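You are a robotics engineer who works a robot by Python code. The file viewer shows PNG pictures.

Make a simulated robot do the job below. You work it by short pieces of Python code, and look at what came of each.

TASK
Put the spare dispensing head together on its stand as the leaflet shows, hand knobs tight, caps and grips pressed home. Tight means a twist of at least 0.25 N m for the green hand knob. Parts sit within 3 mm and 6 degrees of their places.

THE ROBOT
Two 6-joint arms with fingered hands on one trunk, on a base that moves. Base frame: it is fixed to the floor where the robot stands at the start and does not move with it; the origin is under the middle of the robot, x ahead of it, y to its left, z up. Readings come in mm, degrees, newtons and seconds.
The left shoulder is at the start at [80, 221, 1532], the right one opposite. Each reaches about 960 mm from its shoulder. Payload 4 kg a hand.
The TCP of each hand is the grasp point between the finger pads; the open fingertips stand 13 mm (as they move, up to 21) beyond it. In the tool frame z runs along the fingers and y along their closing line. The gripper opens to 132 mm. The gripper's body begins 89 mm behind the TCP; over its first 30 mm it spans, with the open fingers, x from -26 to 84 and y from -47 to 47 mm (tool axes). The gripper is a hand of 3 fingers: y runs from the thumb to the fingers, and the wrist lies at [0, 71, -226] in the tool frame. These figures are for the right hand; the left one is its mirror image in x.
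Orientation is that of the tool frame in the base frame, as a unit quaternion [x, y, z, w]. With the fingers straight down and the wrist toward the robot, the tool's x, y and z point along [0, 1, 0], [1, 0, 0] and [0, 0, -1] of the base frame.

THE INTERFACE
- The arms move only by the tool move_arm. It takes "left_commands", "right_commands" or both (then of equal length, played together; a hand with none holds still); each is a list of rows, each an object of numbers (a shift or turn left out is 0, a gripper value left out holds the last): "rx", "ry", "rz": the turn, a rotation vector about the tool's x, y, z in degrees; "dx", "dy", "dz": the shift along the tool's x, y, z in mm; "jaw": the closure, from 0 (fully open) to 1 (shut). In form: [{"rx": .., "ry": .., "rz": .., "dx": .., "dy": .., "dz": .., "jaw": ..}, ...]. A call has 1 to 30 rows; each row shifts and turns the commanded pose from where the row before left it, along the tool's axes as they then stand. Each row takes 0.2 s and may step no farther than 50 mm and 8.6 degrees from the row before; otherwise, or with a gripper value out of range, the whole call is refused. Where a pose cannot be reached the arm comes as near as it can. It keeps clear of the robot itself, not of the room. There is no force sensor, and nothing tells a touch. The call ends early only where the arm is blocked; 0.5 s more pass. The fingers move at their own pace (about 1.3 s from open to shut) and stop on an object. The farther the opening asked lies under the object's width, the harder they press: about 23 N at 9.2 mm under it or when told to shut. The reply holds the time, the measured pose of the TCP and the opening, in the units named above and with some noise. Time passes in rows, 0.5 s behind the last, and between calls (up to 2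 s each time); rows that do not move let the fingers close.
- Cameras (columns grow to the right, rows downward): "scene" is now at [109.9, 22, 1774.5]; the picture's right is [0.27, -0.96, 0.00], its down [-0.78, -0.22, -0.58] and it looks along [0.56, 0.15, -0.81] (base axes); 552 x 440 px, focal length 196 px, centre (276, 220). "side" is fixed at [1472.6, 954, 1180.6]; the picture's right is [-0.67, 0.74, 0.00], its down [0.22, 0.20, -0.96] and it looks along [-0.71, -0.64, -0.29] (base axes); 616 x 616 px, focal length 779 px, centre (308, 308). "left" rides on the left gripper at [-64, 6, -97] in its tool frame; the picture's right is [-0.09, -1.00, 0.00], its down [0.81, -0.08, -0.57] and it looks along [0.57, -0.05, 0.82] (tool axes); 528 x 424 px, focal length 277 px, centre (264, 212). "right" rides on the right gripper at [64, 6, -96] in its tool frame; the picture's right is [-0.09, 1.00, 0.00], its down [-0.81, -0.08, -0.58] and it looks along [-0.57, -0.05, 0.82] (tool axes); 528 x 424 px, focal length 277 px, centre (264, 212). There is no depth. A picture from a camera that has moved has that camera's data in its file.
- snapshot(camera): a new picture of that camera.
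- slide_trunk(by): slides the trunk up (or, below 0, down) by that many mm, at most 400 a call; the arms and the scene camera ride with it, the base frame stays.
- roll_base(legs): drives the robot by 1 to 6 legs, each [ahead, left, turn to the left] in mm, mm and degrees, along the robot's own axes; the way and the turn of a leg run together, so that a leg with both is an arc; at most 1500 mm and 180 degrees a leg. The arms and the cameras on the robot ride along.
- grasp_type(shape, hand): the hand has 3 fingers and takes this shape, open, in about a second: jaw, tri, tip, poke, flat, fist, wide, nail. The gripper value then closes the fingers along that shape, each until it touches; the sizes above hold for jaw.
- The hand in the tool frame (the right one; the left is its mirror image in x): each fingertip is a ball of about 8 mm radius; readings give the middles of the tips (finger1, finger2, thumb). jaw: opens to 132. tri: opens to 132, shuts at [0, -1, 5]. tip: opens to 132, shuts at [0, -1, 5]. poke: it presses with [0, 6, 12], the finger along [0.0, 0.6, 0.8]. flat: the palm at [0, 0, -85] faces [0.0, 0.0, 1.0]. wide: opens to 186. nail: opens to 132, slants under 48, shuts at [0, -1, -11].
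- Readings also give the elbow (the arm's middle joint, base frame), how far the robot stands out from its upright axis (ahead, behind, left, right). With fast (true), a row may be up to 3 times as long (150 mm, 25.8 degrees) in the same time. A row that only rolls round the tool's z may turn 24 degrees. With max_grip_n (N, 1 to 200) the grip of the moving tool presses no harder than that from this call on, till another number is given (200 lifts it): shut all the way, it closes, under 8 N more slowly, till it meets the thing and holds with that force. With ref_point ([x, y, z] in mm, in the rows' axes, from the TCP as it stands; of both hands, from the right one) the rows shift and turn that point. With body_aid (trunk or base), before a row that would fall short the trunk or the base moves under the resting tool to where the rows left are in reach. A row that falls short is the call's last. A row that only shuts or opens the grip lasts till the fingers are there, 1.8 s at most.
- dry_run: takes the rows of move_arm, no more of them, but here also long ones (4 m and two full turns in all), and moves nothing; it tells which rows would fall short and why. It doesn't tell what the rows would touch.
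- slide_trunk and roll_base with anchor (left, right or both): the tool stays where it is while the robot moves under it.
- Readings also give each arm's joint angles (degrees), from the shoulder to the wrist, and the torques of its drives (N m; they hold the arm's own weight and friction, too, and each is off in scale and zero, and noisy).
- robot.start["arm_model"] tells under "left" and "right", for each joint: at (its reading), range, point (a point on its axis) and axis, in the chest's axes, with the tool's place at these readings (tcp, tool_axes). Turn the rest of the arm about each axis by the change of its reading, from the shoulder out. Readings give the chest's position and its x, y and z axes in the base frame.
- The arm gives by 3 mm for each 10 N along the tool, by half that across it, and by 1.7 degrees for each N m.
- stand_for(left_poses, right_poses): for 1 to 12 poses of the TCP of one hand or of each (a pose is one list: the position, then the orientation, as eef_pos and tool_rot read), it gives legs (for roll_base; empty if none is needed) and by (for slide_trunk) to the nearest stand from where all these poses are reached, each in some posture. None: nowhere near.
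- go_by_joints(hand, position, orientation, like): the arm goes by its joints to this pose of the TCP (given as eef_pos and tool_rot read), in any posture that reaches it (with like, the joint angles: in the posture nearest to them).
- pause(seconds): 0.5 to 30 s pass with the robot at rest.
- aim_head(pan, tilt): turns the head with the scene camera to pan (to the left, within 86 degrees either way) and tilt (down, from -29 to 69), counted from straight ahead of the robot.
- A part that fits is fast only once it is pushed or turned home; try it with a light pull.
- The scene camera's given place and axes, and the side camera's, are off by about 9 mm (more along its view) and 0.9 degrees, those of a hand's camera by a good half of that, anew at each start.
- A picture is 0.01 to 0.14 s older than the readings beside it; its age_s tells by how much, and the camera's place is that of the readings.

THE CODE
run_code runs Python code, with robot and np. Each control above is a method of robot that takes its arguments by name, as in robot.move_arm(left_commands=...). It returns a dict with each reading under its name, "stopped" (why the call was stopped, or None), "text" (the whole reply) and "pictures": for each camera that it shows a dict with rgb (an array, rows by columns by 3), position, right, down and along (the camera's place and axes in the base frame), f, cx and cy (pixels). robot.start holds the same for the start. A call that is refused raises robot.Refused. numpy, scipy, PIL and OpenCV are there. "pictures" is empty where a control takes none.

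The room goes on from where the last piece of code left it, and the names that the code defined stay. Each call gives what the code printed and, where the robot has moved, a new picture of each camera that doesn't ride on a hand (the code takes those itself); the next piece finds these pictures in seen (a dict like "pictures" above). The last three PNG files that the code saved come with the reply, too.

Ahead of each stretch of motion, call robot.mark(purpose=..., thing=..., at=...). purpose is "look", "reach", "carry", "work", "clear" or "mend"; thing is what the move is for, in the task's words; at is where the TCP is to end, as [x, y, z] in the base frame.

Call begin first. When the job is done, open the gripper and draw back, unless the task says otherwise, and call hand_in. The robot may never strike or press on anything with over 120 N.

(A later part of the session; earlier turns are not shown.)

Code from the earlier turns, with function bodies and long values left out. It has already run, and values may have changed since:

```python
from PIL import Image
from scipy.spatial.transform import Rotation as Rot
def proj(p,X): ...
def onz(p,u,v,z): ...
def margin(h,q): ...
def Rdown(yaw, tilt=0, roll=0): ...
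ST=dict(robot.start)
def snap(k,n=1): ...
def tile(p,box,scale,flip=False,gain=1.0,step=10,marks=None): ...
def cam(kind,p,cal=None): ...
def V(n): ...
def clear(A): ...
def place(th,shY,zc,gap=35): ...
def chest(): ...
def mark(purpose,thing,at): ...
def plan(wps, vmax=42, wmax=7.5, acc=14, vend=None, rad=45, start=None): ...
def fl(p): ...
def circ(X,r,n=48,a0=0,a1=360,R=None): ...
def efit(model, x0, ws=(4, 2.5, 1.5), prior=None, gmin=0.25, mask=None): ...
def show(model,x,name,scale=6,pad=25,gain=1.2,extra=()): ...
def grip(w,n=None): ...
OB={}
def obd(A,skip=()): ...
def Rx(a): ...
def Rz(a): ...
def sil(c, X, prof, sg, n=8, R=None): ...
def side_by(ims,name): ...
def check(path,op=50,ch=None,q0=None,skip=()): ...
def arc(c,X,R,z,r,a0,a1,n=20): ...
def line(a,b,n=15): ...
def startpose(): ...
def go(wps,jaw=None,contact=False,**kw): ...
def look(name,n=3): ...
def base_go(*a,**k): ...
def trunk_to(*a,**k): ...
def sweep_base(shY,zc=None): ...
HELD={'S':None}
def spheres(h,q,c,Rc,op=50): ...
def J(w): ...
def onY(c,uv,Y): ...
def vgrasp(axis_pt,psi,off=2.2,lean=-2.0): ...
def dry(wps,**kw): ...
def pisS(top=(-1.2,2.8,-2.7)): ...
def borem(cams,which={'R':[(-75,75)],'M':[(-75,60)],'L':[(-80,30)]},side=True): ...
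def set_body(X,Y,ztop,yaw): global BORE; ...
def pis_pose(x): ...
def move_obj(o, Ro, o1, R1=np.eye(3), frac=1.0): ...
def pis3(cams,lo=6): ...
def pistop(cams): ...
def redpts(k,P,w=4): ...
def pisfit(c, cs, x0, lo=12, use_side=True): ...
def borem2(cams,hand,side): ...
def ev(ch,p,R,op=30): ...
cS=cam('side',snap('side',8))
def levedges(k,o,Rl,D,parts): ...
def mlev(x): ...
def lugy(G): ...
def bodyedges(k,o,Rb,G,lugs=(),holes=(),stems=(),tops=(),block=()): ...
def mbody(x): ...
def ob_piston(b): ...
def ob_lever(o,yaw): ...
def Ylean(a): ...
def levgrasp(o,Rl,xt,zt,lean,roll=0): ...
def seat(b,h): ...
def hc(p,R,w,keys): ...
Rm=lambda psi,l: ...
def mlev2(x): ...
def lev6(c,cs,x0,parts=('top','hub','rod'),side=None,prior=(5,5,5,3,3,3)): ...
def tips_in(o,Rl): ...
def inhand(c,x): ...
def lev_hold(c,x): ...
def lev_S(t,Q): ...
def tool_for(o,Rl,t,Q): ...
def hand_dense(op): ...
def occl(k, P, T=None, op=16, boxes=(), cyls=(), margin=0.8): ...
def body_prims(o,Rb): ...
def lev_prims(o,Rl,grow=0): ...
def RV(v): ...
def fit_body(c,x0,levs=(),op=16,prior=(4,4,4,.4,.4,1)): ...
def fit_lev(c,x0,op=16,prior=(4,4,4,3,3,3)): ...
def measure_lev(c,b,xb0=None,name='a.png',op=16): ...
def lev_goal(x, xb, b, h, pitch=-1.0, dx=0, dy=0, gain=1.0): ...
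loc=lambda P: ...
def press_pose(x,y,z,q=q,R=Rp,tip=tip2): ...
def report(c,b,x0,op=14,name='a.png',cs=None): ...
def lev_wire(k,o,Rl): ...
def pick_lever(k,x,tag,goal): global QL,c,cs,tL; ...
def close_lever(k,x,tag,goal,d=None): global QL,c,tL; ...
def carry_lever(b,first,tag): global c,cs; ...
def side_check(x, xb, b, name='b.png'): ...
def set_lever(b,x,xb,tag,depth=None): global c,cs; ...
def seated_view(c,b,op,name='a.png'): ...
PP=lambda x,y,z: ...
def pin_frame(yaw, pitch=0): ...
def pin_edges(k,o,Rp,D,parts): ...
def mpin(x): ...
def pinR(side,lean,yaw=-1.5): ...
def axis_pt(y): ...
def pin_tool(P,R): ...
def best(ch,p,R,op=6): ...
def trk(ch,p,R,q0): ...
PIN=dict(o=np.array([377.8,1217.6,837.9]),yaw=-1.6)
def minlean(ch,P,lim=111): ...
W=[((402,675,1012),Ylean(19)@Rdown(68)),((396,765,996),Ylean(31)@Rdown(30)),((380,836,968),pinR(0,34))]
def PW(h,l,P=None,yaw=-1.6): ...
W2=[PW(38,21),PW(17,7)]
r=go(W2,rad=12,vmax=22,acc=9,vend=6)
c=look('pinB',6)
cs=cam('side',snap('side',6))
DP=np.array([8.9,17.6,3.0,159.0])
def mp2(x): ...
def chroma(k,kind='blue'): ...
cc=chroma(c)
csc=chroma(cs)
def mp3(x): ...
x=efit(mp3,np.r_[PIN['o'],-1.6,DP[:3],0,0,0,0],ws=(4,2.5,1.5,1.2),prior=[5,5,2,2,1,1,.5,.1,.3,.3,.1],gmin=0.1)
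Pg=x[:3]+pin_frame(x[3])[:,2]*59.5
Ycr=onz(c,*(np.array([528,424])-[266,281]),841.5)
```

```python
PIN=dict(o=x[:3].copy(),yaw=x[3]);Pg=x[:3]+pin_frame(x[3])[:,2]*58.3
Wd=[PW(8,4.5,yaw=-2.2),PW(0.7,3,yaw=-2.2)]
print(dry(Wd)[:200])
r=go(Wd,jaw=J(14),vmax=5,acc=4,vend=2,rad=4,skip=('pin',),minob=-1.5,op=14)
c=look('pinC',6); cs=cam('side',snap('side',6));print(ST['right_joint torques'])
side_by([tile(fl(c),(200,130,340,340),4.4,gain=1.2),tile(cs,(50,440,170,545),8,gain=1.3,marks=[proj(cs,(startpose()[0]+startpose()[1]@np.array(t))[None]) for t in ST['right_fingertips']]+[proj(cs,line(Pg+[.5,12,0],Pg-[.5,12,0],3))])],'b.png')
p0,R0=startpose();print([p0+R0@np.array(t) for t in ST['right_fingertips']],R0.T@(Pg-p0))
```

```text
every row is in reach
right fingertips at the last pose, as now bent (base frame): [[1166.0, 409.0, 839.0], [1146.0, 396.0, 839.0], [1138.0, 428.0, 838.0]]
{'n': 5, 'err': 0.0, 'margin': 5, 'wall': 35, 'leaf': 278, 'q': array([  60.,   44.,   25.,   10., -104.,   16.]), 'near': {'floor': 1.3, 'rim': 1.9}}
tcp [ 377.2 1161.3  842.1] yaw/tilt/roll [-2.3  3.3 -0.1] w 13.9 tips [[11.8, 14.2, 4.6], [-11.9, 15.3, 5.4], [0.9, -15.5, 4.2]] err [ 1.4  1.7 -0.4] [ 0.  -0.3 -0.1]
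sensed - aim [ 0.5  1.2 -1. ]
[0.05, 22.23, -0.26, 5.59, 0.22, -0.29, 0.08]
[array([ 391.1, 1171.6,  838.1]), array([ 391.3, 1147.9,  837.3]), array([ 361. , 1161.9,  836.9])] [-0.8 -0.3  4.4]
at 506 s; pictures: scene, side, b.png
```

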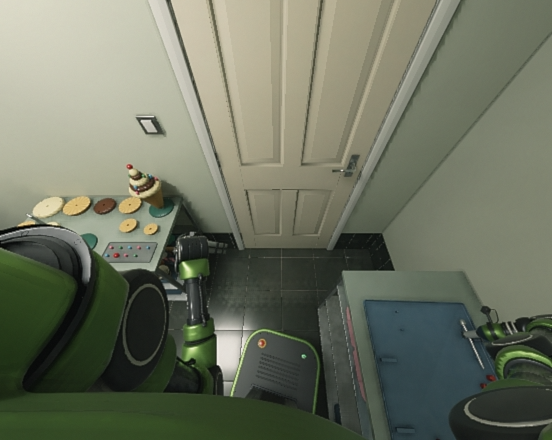

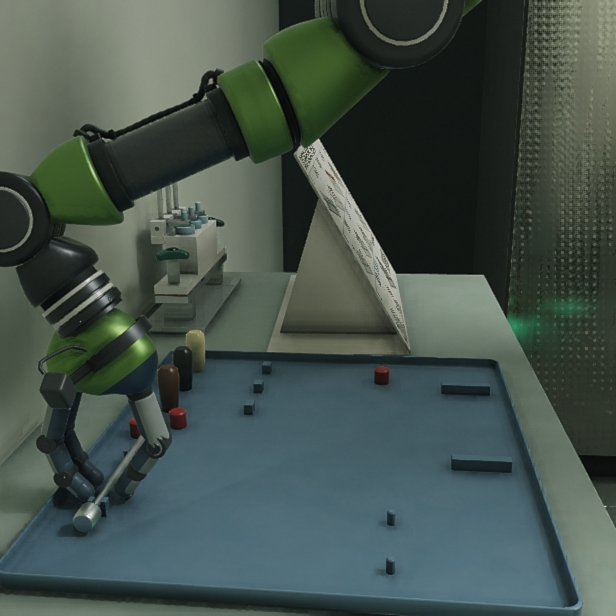

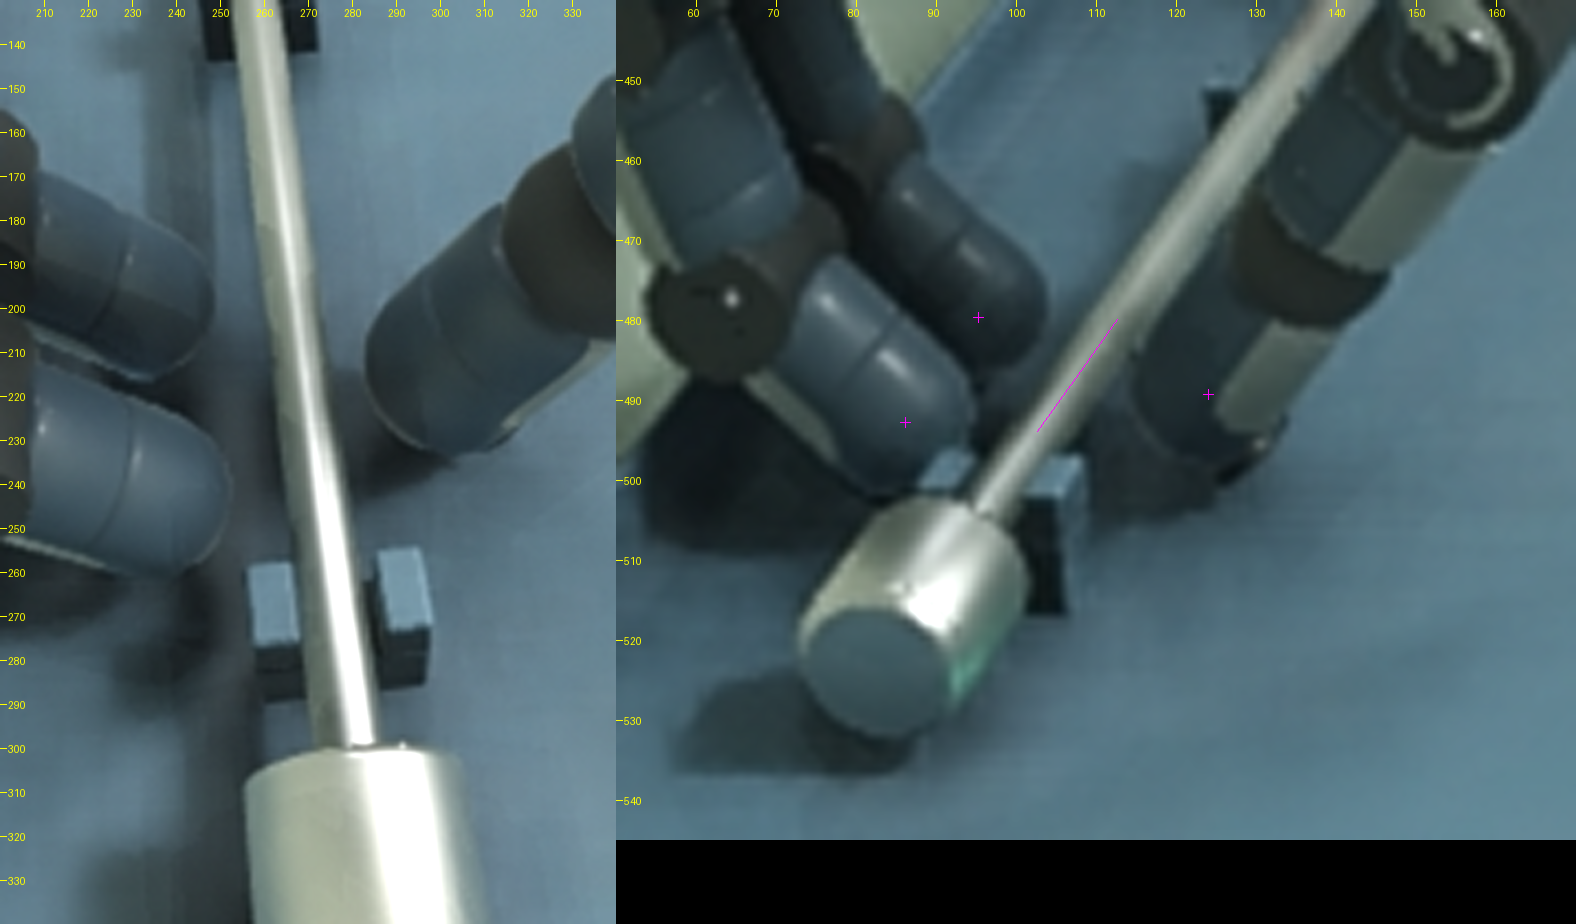

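```python
def ball_arc(k,P,r,a0,a1,n=14):
    d=np.array(P)-k['position'];d/=np.linalg.norm(d);e1=np.cross(k['down'],d);e1/=np.linalg.norm(e1);e2=np.cross(d,e1);t=np.radians(np.linspace(a0,a1,n))
    return np.array(P)+r*(np.cos(t)[:,None]*e1+np.sin(t)[:,None]*e2)   # 0 = picture right, 90 = down
def mtips(x):
    A,B,T_=x[0:3],x[3:6],x[6:9];rf,rt=x[9:11]
    return [(c,ball_arc(c,A,rf,115,260)),(c,ball_arc(c,B,rf,115,260)),(c,ball_arc(c,T_,rt,-85,45)),
            (cs,ball_arc(cs,A,rf,-45,25)),(cs,ball_arc(cs,B,rf,-45,85)),(cs,ball_arc(cs,T_,rt,100,205))]
T0=np.concatenate([p0+R0@np.array(t) for t in ST['right_fingertips']])
xt=efit(mtips,np.r_[T0,7.5,8.3],ws=(3,2,1.5,1.2),prior=[3]*9+[1,1],gmin=0.12);print(xt,efit.info);print((xt[:9]-T0).reshape(3,3))
print('in tool',[R0.T@(xt[3*i:3*i+3]-p0) for i in range(3)])
show(mtips,xt,'a.png',scale=6,pad=12,gain=1.6)
cc=chroma(c);csc=chroma(cs)
x=efit(mp3,np.r_[PIN['o'],-2.2,DP[:3],0,0,0,0],ws=(3,2,1.5,1.2),prior=[5,5,2,2,1,1,.5,.1,.3,.3,.1],gmin=0.1);print(x,efit.info)
```

```text
[ 391.4 1171.6  838.3  391.  1148.7  839.5  361.3 1161.3  838.7    7.6    8.2] n 84/84 med 0.14
[[ 0.3  0.   0.2]
 [-0.3  0.9  2.2]
 [ 0.3 -0.6  1.8]]
in tool [array([11.8, 14.6,  4.4]), array([-11.1,  15.1,   3.2]), array([  0.3, -15.1,   2.4])]
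[ 378.1 1217.7  837.6   -2.2    8.9   17.6    3.     0.1    0.1   -0.     0. ] n 116/116 med 0.16
at 506 s; pictures: a.png
```

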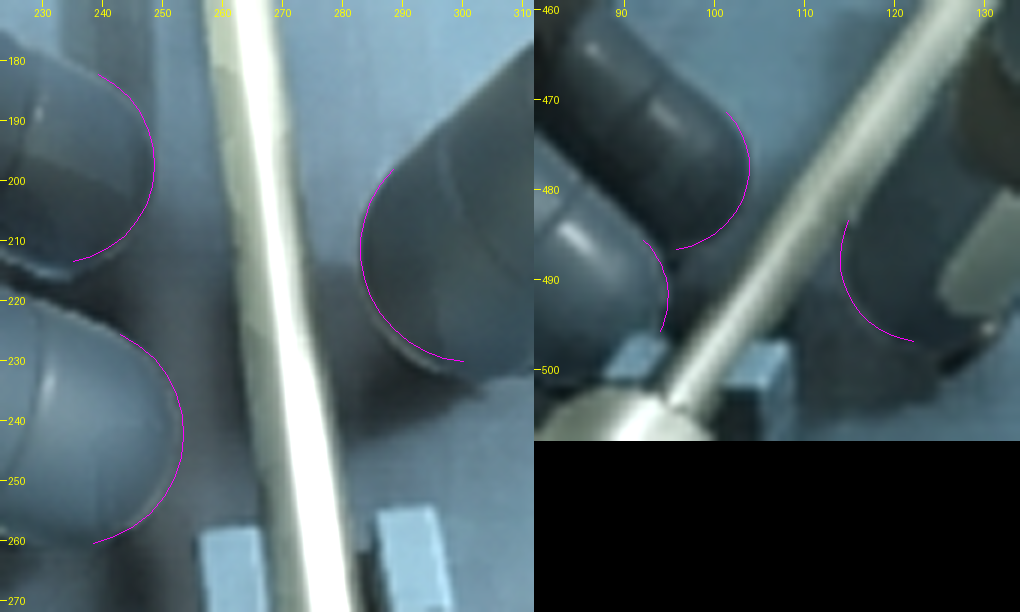

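```python
p0,R0=startpose()
r=go([(p0+[0,0,-1.6],R0)],jaw=J(10),vmax=3,acc=3,skip=('pin',),minob=-2.5,op=12,contact=True);print(ST['right_joint torques'])
r=grip(1.5,9)
c0=look('pinD',4); cs0=cam('side',snap('side',4))
p0,R0=startpose();OB['cradles']=OB.pop('pin')[2:]
mark('carry','pin',axis_pt(172))
r=go([(p0+[0,0,12],R0)],vmax=5,acc=3,minob=-3,op=5)
c=look('pinE',6); cs=cam('side',snap('side',6))
side_by([tile(fl(c0),(215,70,335,380),2.9,gain=1.2,step=20),tile(fl(c),(215,70,335,380),2.9,gain=1.2,step=20),tile(cs,(50,400,180,545),6.2,gain=1.3)],'b.png')
```

```text
{'n': 1, 'err': 0.0, 'margin': 13, 'wall': 35, 'leaf': 285, 'q': array([  60.,   44.,   23.,   10., -102.,   16.]), 'near': {'floor': -0.9, 'rim': 0.6}}
tcp [ 377.5 1160.8  840.9] yaw/tilt/roll [-2.3  3.  -0.1] w 11.6 tips [[12.3, 11.2, 5.0], [-11.5, 11.2, 4.2], [-0.3, -11.9, 2.9]] err [1.3 0.5 0.6] [-0.   0.1 -0. ]
sensed - aim [0.6 0.2 0.5]
[0.48, 22.3, -0.13, 5.57, 0.14, -0.25, 0.11]
grip: tcp [ 377.5 1160.6  840.8] yaw/tilt/roll [-2.3  3.  -0.1] w 2.1 tips [[11.1, 8.0, 5.5], [-11.5, 8.5, 5.4], [0.0, -9.3, 3.6]] None
{'n': 4, 'err': 0.0, 'margin': 7, 'wall': 35, 'leaf': 282, 'q': array([  60.,   41.,   31.,   11., -108.,   17.]), 'near': {'floor': 1.5, 'rim': 3.5, 'cradles': 0.7}}
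tcp [ 376.6 1159.3  855. ] yaw/tilt/roll [-2.3  3.  -0.1] w 2.4 tips [[11.1, 8.0, 5.5], [-11.5, 8.5, 5.4], [0.0, -9.3, 3.6]] err [ 0.4 -1.1  2.7] [-0.   0.1 -0. ]
sensed - aim [-0.3 -1.1  2.4]
at 510 s; pictures: scene, side, b.png
```

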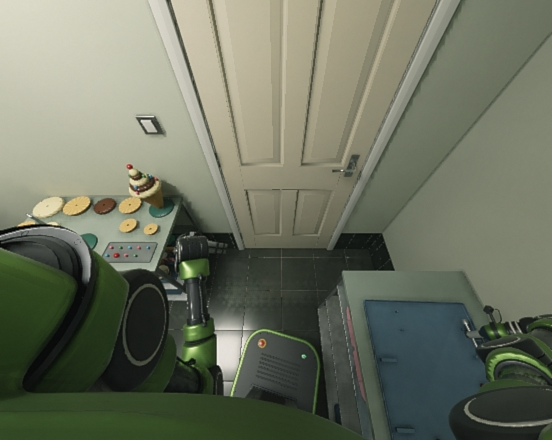

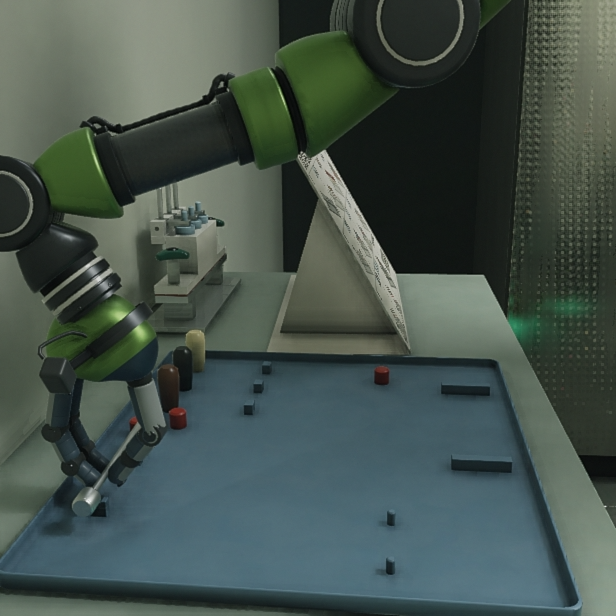

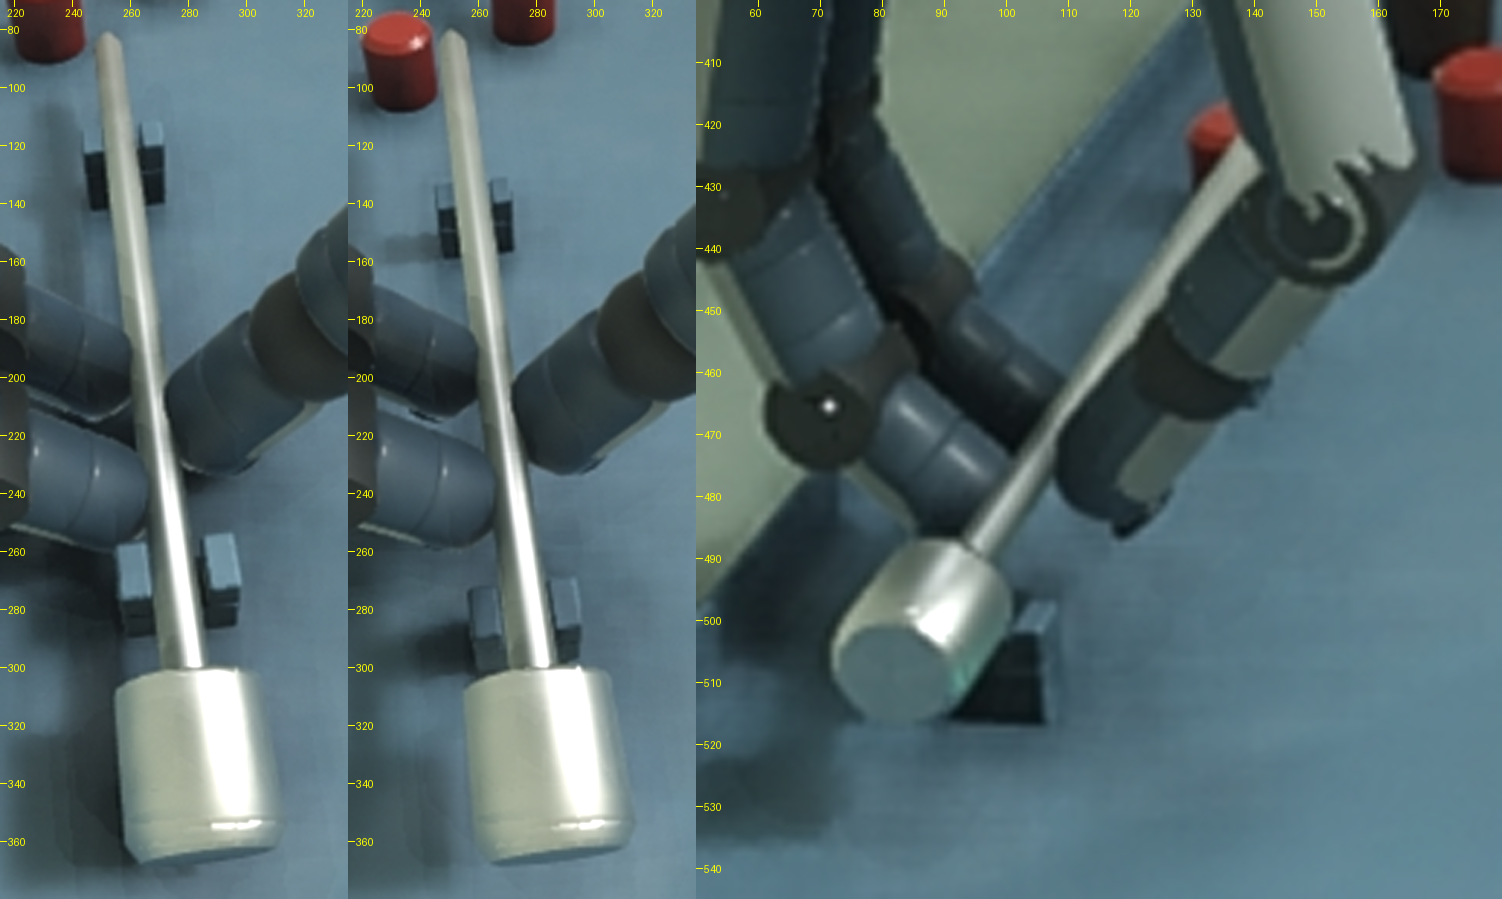

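```python
def pin_fit(c,x0,cs=None,prior=(3,3,3,3,3),chrom=True,seg=((22,46),(76,152))):
    # x = head end point, yaw, pitch
    k=chroma(c) if chrom else c
    def m(x):
        o=x[:3];Rp=pin_frame(x[3],x[4])
        M=[(k,sil(c,o,((3,8.9),(15.6,8.9)),s,R=Rp,n=8)) for s in(-1,1)]+[(k,sil(c,o,((a,2.95),(b,2.95)),s,R=Rp,n=int((b-a)/3.5))) for s in(-1,1) for a,b in seg]
        M+=[(k,arc(c,o,Rp,17.6,8.9,-75,-25,6)),(k,arc(c,o,Rp,17.6,8.9,25,75,6))]
        return M
    x=efit(m,x0,ws=(4,2.5,1.5,1.2),prior=list(prior),gmin=0.1);return x,lambda y:[(c,P) for _,P in m(y)]
for k in (c0,c):
    p0,R0=k['tool'];x,m=pin_fit(k,np.r_[p0+R0@[57.5,0,3.5],-2.2,0]);Rp=pin_frame(x[3],x[4]);print(x,efit.info,'end in tool',R0.T@(x[:3]-p0),'tip',R0.T@(x[:3]+159*Rp[:,2]-p0))
tP,QP=R0.T@(x[:3]-p0),R0.T@Rp
def pin_S(t,Q):return np.array([(*(t+Q[:,2]*s),r_) for s,r_ in [(4,9.5),(13,9.5)]+[(s,3) for s in range(24,160,9)]])
HELD['S']=pin_S(tP,QP)
T=[('c3 130',*vgrasp((135,880,838),130)),('c3 114',*vgrasp((135,880,838),114)),('c1 150',*vgrasp((385,1035,838),150)),('c1 120',*vgrasp((385,1035,838),120)),('gBr',*vgrasp((368,973,868),120)),('capR',*vgrasp((429,509,990),114)),('gripR',*vgrasp((465,508,1065),105)),('gripR lo',*vgrasp((465,508,1015),105))]
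for sh,zc in ((790,1527),(770,1527),(750,1527),(750,1510),(730,1510)):
    ch=place(75,sh,zc,42);print(sh,zc,' | '.join('%s: %s'%(n,ev(ch,p,R)) for n,p,R in T))
    print('     ',[best(ch,pin_tool(axis_pt(y),pinR(0,32)),pinR(0,32))[0][:12] for y in(185,110)])
```

```text
[ 378.3 1218.5  838.    -2.2   -1.3] n 82/82 med 0.14 end in tool [58.1 -0.2  2.3] tip [-100.8    0.1   -1.3]
[ 377.9 1217.5  850.9   -1.7   -3.4] n 82/82 med 0.21 end in tool [57.9 -0.5  2.8] tip [-100.8    1.5   -6.6]
790 1527 c3 130: m37 l49 j-15 | c3 114: m27 l37 j-13 | c1 150: m29 l99 j 34 | c1 120:      x       | gBr: m36 l99 j 26 | capR: m 9 l82 j 34 | gripR: m11 l99 j 43 | gripR lo: m11 l99 j 43
      ['m13 w6 l56 [', 'm15 w7 l59 [']
770 1527 c3 130: m34 l49 j-13 | c3 114: m24 l37 j-11 | c1 150: m19 l99 j 40 | c1 120:      x       | gBr: m36 l99 j 29 | capR: m11 l79 j 32 | gripR: m12 l99 j 41 | gripR lo: m12 l99 j 41
      ['m13 w6 l56 [', 'm14 w7 l58 [']
750 1527 c3 130: m32 l49 j-12 | c3 114: m22 l37 j -9 | c1 150:      x       | c1 120:      x       | gBr: m37 l99 j 31 | capR: m13 l76 j 31 | gripR: m14 l99 j 40 | gripR lo: m14 l99 j 40
      ['m13 w6 l56 [', 'm14 w7 l58 [']
750 1510 c3 130: m30 l49 j-12 | c3 114: m20 l37 j-10 | c1 150: m22 l99 j 40 | c1 120:      x       | gBr: m33 l99 j 30 | capR: m13 l67 j 31 | gripR: m14 l99 j 40 | gripR lo: m14 l91 j 40
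      ['m10 w6 l46 [', 'm11 w7 l48 [']
730 1510 c3 130: m28 l49 j-10 | c3 114: m18 l37 j -8 | c1 150:      x       | c1 120:      x       | gBr: m34 l99 j 32 | capR: m14 l65 j 30 | gripR: m16 l99 j 39 | gripR lo: m16 l87 j 38
      ['m10 w6 l47 [', 'm10 w7 l47 [']
at 510 s; pictures: none, as the robot has not moved
```

```python
p0,R0=startpose();P0=p0+R0@[0,0,4.3]
def PQ(d,l):R=pinR(0,l,-2.0);return pin_tool(P0+np.array(d,float),R),R
W=[PQ((0,0,14),13),PQ((6,-10,40),27),PQ((24,-50,80),33)]
path=plan(W,start=(p0,R0),rad=20,vmax=24,acc=8);print(check(path,3));print(dry(W)[:60])
r=go(W,rad=20,vmax=24,acc=8,op=3)
assert not r['stopped']
c1_=look('pinF',2)
print(sweep_base(770,1510),sweep_base(770))
k0=V('pinE');side_by([tile(fl(k),(215,70,335,380),2.9,gain=1.2,step=20) for k in (k0,c1_)],'b.png')
```

```text
{'n': 8, 'err': 0.0, 'margin': 4, 'wall': 45, 'leaf': 263, 'q': array([  62.,   16.,   86.,    2., -108.,   15.]), 'near': {'cradles': 6.9}}
every row is in reach
right fingertips at the last pose, as 
{'n': 8, 'err': 0.0, 'margin': 4, 'wall': 45, 'leaf': 263, 'q': array([  62.,   16.,   86.,    2., -108.,   15.]), 'near': {'cradles': 6.9}}
tcp [ 397.8 1111.2  933.1] yaw/tilt/roll [-2.2 33.  -0.7] w 2.4 tips [[11.1, 8.0, 5.5], [-11.5, 8.5, 5.4], [0.0, -9.3, 3.6]] err [-0.1  1.5  0. ] [ 0.4 -0.   0.1]
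sensed - aim [-0.5  1.  -0. ]
[82.7 76.6 55.6] [82.7 56.7 39.4]
at 512 s; pictures: scene, side, b.png
```

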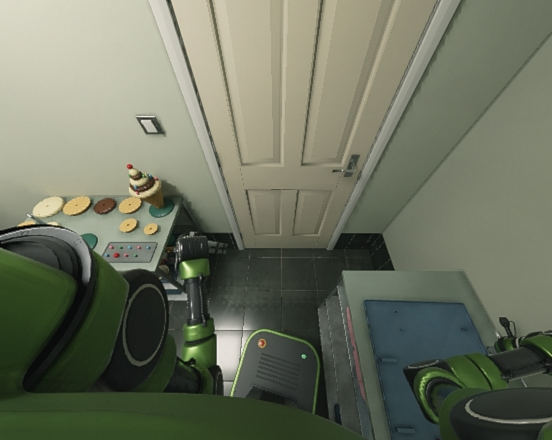

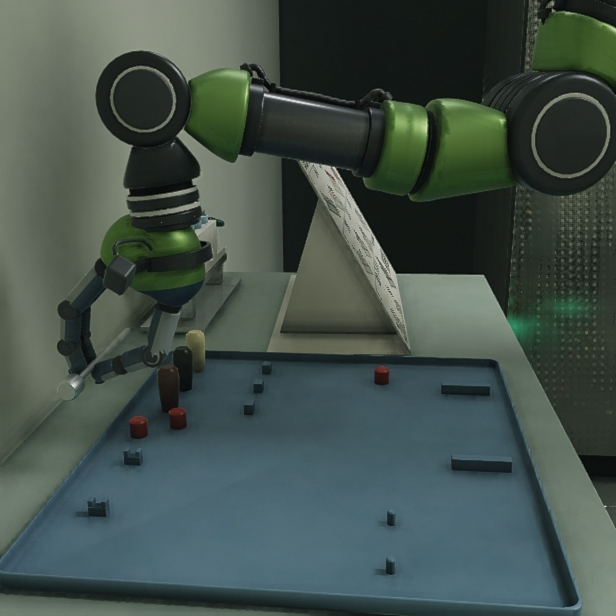

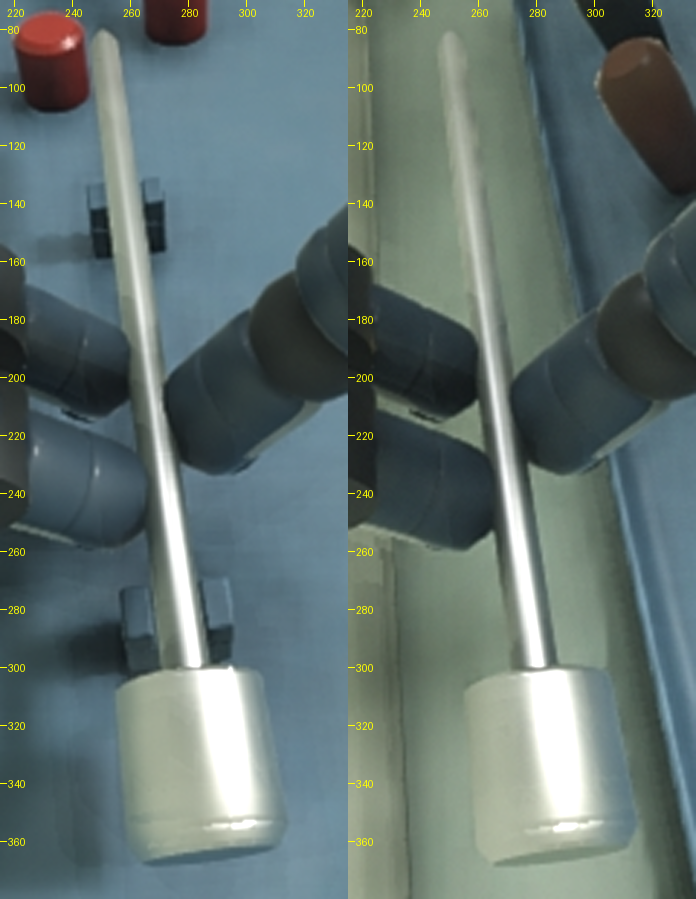

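```python
r=trunk_to(1510)
r=base_go(770)
c=look('pinG',6); cs=cam('side',snap('side',8))
p0,R0=startpose();o=p0+R0@tP;Rp=R0@QP
side_by([tile(fl(c),(200,0,400,380),2.4,gain=1.2,step=20),tile(cs,(110,200,240,330),7,gain=1.3,marks=[proj(cs,(o+Rp[:,2]*s)[None]) for s in(0,159)])],'b.png')
```

```text
trunk 1508.5 None tcp [ 398.7 1111.   961.9] yaw/tilt/roll [-2.2 33.  -0.7] w 2.2 tips [[11.1, 8.0, 5.5], [-11.5, 8.5, 5.4], [0.0, -9.3, 3.6]]
base [-367.2  753.5   75. ] None tcp [399.6 879.2 964.3] yaw/tilt/roll [-2.2 33.  -1.1] w 2.3 tips [[11.1, 8.0, 5.5], [-11.5, 8.5, 5.4], [0.0, -9.3, 3.6]]
at 516 s; pictures: scene, side, b.png
```

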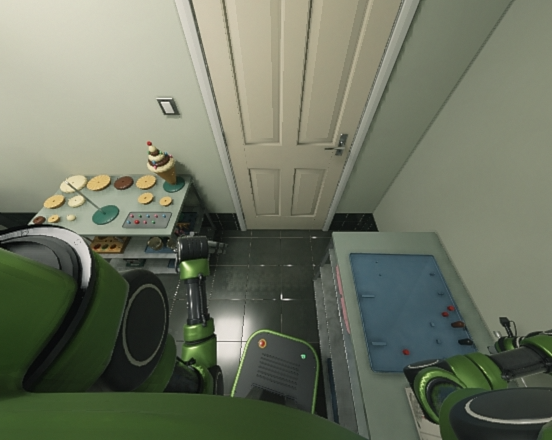

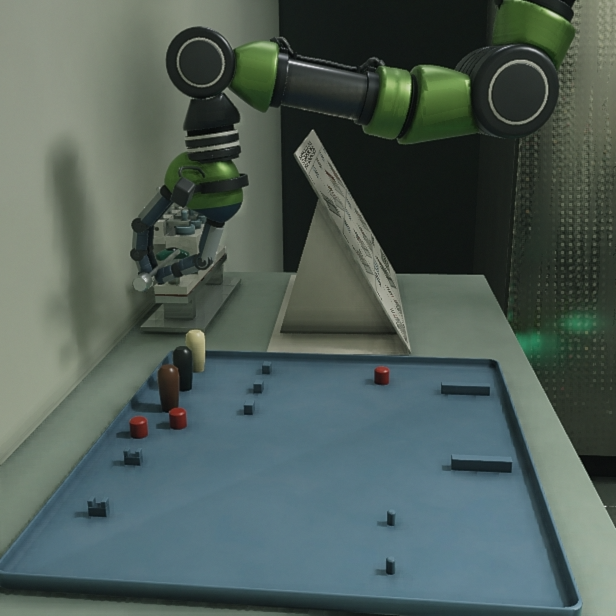

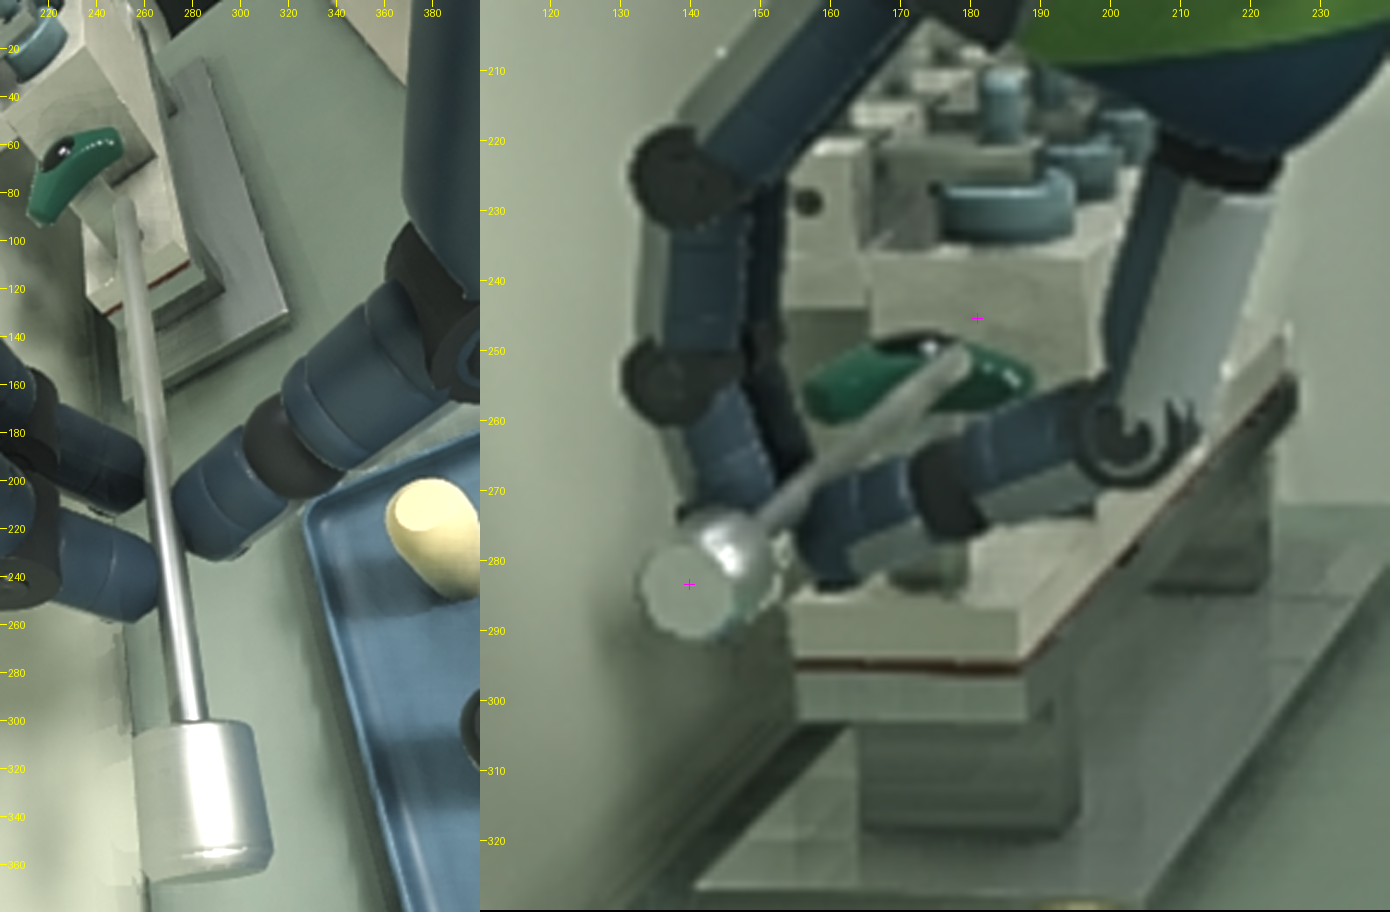

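```python
def pin_both(c,cs,x0,segs_h=((22,46),(76,150)),segs_s=((85,150),),prior=(3,3,3,3,3),face=True,tipL=None):
    def m(x):
        o=x[:3];Rp=pin_frame(x[3],x[4])
        M=[(c,sil(c,o,((3,8.9),(15.6,8.9)),s,R=Rp,n=8)) for s in(-1,1)]+[(c,sil(c,o,((a,2.95),(b,2.95)),s,R=Rp,n=int((b-a)/3.5))) for s in(-1,1) for a,b in segs_h]
        M+=[(c,arc(c,o,Rp,17.6,8.9,-75,-25,6)),(c,arc(c,o,Rp,17.6,8.9,25,75,6))]
        if face:M+=[(cs,circ(o,7.4,20,R=Rp))]
        M+=[(cs,sil(cs,o,((a,2.95),(b,2.95)),s,R=Rp,n=12)) for s in(-1,1) for a,b in segs_s]
        return M
    x=efit(m,x0,ws=(2.5,1.5,1.2),prior=list(prior),gmin=0.12);return x,m
tP=np.array([58.1,-0.3,3.2]);QP=np.array([[0,0,-1],[0,1,0],[1,0,0]],float)
def pin_x0(c):
    p0,R0=c['tool'];d=(R0@QP)[:,2];return np.r_[p0+R0@tP,np.degrees(np.arctan2(d[0],-d[1])),-np.degrees(np.arcsin(d[2]))]
x0=pin_x0(c);print(x0,pin_frame(*x0[3:])[:,2],(c['tool'][1]@QP)[:,2])
x,m=pin_both(c,cs,x0);Rp=pin_frame(x[3],x[4]);p0,R0=c['tool'];print(x,efit.info,'end in tool',R0.T@(x[:3]-p0),'tip',R0.T@(x[:3]+159*Rp[:,2]-p0))
show(m,x,'a.png',scale=5,pad=16,gain=1.3,extra=[(k,(x[:3]+Rp[:,2]*159)[None]) for k in(c,cs)])
```

```text
[403.4 936.8 960.5  -2.1   0.1] [-0. -1. -0.] [-0. -1. -0.]
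[403.5 936.5 959.9  -2.6  -1.2] n 126/126 med 0.20 end in tool [57.8 -0.6  3.7] tip [-101.2    0.3   -0.2]
at 516 s; pictures: a.png
```

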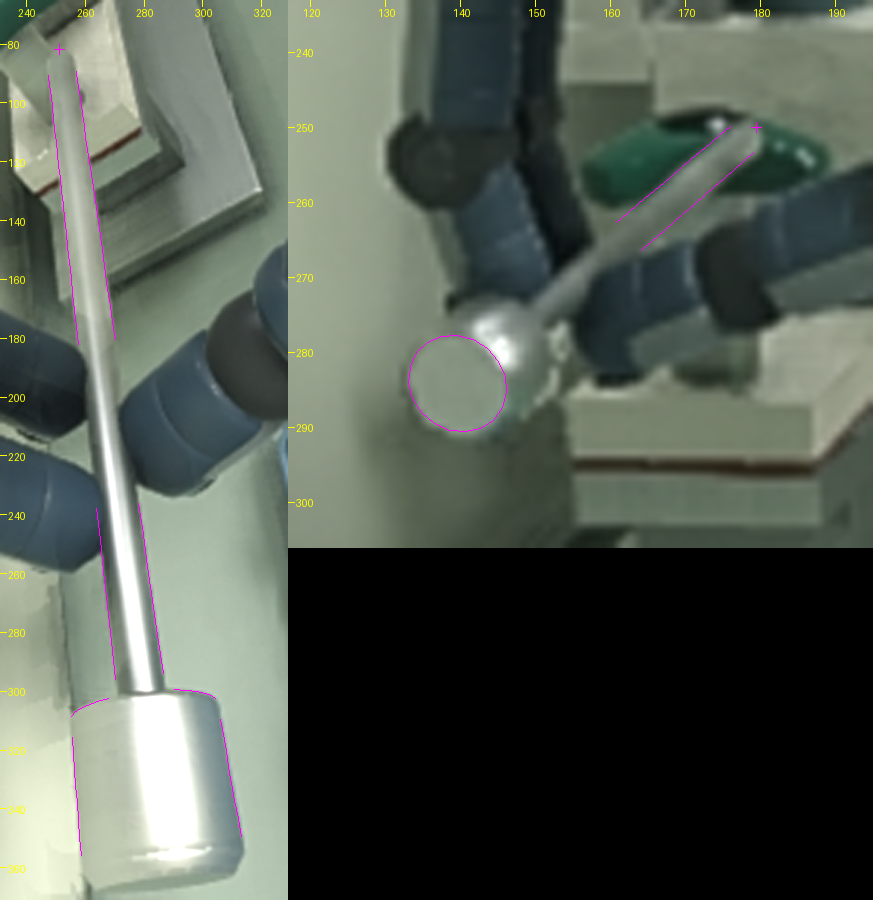

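```python
tP,QP=R0.T@(x[:3]-p0),R0.T@Rp;HELD['S']=None
def pin_goal(ytip,lean,dx=0,dz=0,tP=None,QP=None):
    tP=globals()['tP'] if tP is None else tP;QP=globals()['QP'] if QP is None else QP
    R=pinR(0,lean);d=R@QP[:,2];a=Rz(-1.5)@np.array([0,-1,0.]);v=np.cross(d,a);R=Rot.from_rotvec(v).as_matrix()@R
    return axis_pt(ytip)+[dx,0,dz]-R@(tP+159*QP[:,2]),R
print(onz(cs,172.5,247.3,945),onY(cs,172.5,247.3,674),onY(cs,157,254,674),onY(cs,186,254,674))
OB['kL']=[('c',433,674,26,925,940),('c',433,674,12,890,946)]
ch=chest()
for lean in (30,33,36,40):
    s=''
    for y in (78,50,30,10,-5):
        p,R=pin_goal(y,lean);q,e=trk(ch,p,R,[80,28,65,0,-100,-5]);A=spheres('right',q,*ch,8);d=obd(A);cl=clear(A)
        s+=' | y%d m%d w%.0f l%.0f kn%.0f b%.0f'%(y,margin('right',q),cl[0],cl[1],d['kL'],min(d['body'],d['lvL'],d['pL']))
    print(lean,s)
```

```text
Traceback (most recent call last):
  File "code292", line 6, in <module>
    print(onz(cs,172.5,247.3,945),onY(cs,172.5,247.3,674),onY(cs,157,254,674),onY(cs,186,254,674))
                                  ~~~^^^^^^^^^^^^^^^^^^^^
TypeError: onY() takes 3 positional arguments but 4 were given
at 516 s; pictures: none, as the robot has not moved
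```

```python
def atY(k,u,v,Y):
    d=k['along']+k['right']*(u-k['cx'])/k['f']+k['down']*(v-k['cy'])/k['f'];return k['position']+d*(Y-k['position'][1])/d[1]
print(atY(cs,172.5,247.3,674),atY(cs,157,254,674),atY(cs,186,254,674))
OB['kL']=[('c',433,674,26,925,940),('c',433,674,12,890,946)]
ch=chest()
for lean in (30,33,36,40):
    s=''
    for y in (78,50,30,10,-5):
        p,R=pin_goal(y,lean);q,e=trk(ch,p,R,[80,28,65,0,-100,-5]);A=spheres('right',q,*ch,8);d=obd(A);cl=clear(A)
        s+=' | y%d m%d w%.0f l%.0f kn%.0f b%.0f'%(y,margin('right',q),cl[0],cl[1],d['kL'],min(d['body'],d['lvL'],d['pL']))
    print(lean,s)
```

```text
[432.2 674.  944. ] [455.4 674.  934. ] [413.1 674.  934.4]
30  | y78 m9 w3 l46 kn27 b64 | y50 m9 w3 l47 kn8 b53 | y30 m9 w4 l48 kn2 b43 | y10 m10 w4 l49 kn2 b23 | y-5 m10 w4 l50 kn7 b9
33  | y78 m11 w6 l45 kn26 b64 | y50 m11 w7 l46 kn7 b52 | y30 m11 w7 l46 kn1 b43 | y10 m12 w7 l47 kn1 b23 | y-5 m12 w7 l48 kn6 b9
36  | y78 m13 w8 l46 kn26 b64 | y50 m14 w8 l46 kn6 b52 | y30 m14 w8 l47 kn-1 b43 | y10 m14 w8 l47 kn-1 b23 | y-5 m14 w9 l48 kn5 b9
40  | y78 m17 w9 l44 kn25 b63 | y50 m17 w10 l44 kn4 b51 | y30 m17 w10 l45 kn-3 b43 | y10 m18 w10 l45 kn-3 b23 | y-5 m17 w10 l46 kn3 b9
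at 516 s; pictures: none, as the robot has not moved
```

```python
HELD['S']=pin_S(tP,QP)
ph,Rh=pin_goal(81,33,dx=-2.5,dz=1.0)
st=startpose()
W=[(ph+[-14,70,6],Rh),(ph,Rh)]
path=plan(W,start=st,rad=30,vmax=24,acc=8,vend=5);print(check(path,3));print(dry(W)[:60])
r=go(W,rad=30,vmax=24,acc=8,vend=5,op=3)
c=look('pinH',6); cs=cam('side',snap('side',8))
side_by([tile(fl(c),(180,0,360,200),4.6,gain=1.3,step=20),tile(cs,(105,190,205,280),10,gain=1.3)],'b.png')
```

```text
{'n': 10, 'err': 0.0, 'margin': 7, 'wall': 9, 'leaf': 45, 'q': array([  80.,   26.,   71.,    1., -104.,   -3.]), 'near': {'body': 10.1}}
every row is in reach
right fingertips at the last pose, as 
{'n': 10, 'err': 0.0, 'margin': 7, 'wall': 9, 'leaf': 45, 'q': array([  80.,   26.,   71.,    1., -104.,   -3.]), 'near': {'body': 10.1}}
tcp [467.6 733.8 960.7] yaw/tilt/roll [-1.7 33.1  0.4] w 2.3 tips [[11.1, 8.0, 5.5], [-11.5, 8.5, 5.4], [0.0, -9.3, 3.6]] err [ 0.1 -0.3 -2.4] [-0.2 -0.1  0. ]
sensed - aim [ 0.1 -1.1 -1.5]
at 518 s; pictures: scene, side, b.png
```

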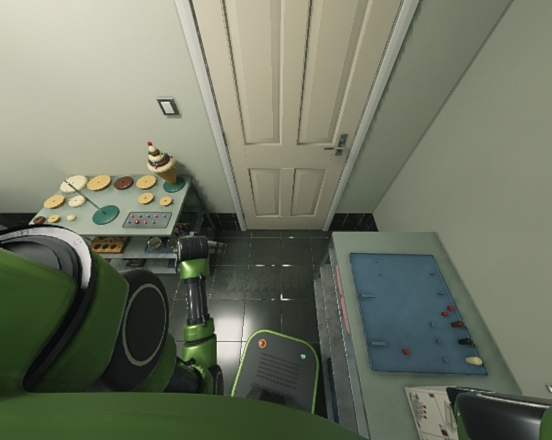

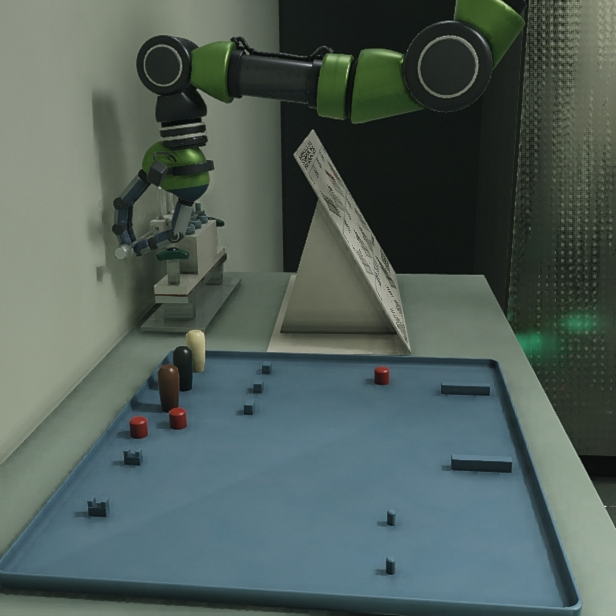

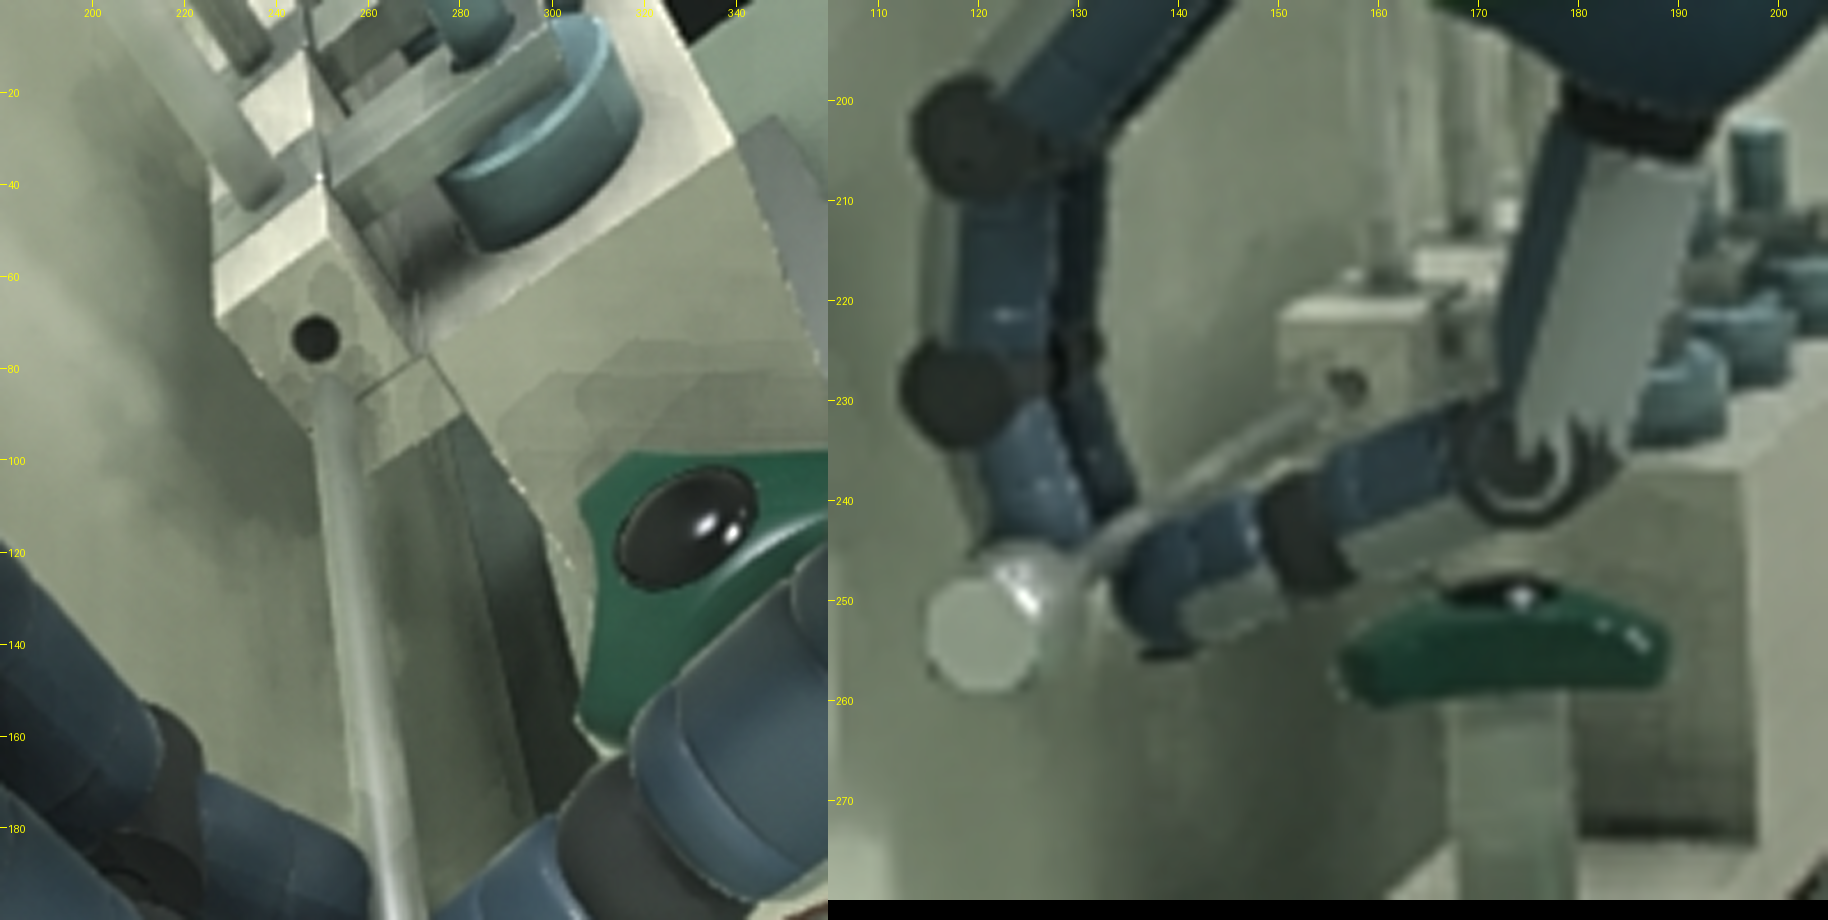

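```python
def lug_fit(c,x0=(430.0,553,948.6)):
    def m(x):
        o=np.array(x[:3]);T=lambda P:np.asarray(P,float)@Rz(-1.5).T+o;y=67.9
        L=[line((27.5,y,22.3),(45,y,22.3),10),line((46.3,y,21),(46.3,y,3),8),line((26.3,y,21),(26.3,y,3),8),line((26.3,54,22.3),(26.3,67,22.3),6),line((46.3,54,22.3),(46.3,67,22.3),6),
           circ((36.3,y,11.4),3.4,14,R=Rx(90)),line((-22,y,0),(20,y,0),14),line((-23.6,45,0),(-23.6,66,0),8),line((-23.6,y,-3),(-23.6,y,-45),12)]
        return [(c,T(P)) for P in L]
    x=efit(m,x0,ws=(4,2.5,1.5,1.2),prior=[3,3,3],gmin=0.12);return x,m
def dark_centre(k,uv,r=4):
    g=k['rgb'].astype(float).mean(2);u,v=int(uv[0]),int(uv[1]);P=g[v-r:v+r+1,u-r:u+r+1];w=np.clip(np.percentile(P,70)-P-0.15*np.ptp(P),0,None);yy,xx=np.mgrid[v-r:v+r+1,u-r:u+r+1]+0.5
    return np.array([(w*xx).sum(),(w*yy).sum()])/w.sum()
HS=dark_centre(cS,(156.8,228.8));print('hole in side picture',HS)
xb,mb=lug_fit(c);print(xb,efit.info);hole=xb+Rz(-1.5)@[36.3,67.9,11.4];holeS=onY(cs,HS,hole[1]);print('hole hand',hole,'side',holeS)
x,m=pin_both(c,cs,pin_x0(c),segs_s=((95,145),));Rp=pin_frame(x[3],x[4]);p0,R0=c['tool'];tip=x[:3]+159*Rp[:,2]
print(x,efit.info,'end in tool',R0.T@(x[:3]-p0),'tip',R0.T@(tip-p0));print('tip - hole',Rz(1.5)@(tip-hole),Rz(1.5)@(tip-holeS))
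tip0=p0+R0@(tP+159*QP[:,2]);print('tip by the earlier in-hand pose',Rz(1.5)@(tip0-hole))
show(lambda y:m(x)+mb(xb),0,'a.png',scale=5,pad=12,gain=1.3,extra=[(k,tip[None]) for k in(c,cs)])
side_by([tile(fl(c),(230,55,275,110),16,gain=1.4,marks=[proj(fl(c),tip[None]),proj(fl(c),hole[None])]),tile(cs,(135,218,170,245),28,gain=1.5,marks=[proj(cs,tip[None]),proj(cs,holeS[None])])],'b.png')
```

```text
hole in side picture [156.9 228.9]
[428.8 554.1 948.4] n 86/86 med 0.15
hole hand [466.9 621.  959.8] side [467.8 621.  960.2]
[469.6 791.7 960.9  -0.4   1.7] n 126/126 med 0.19 end in tool [58.3 -0.4  2.4] tip [-100.7    0.2    4.7]
tip - hole [ 1.3 11.7 -3.7] [ 0.4 11.7 -4.1]
tip by the earlier in-hand pose [-1.2 11.2  0.4]
at 518 s; pictures: a.png, b.png
```

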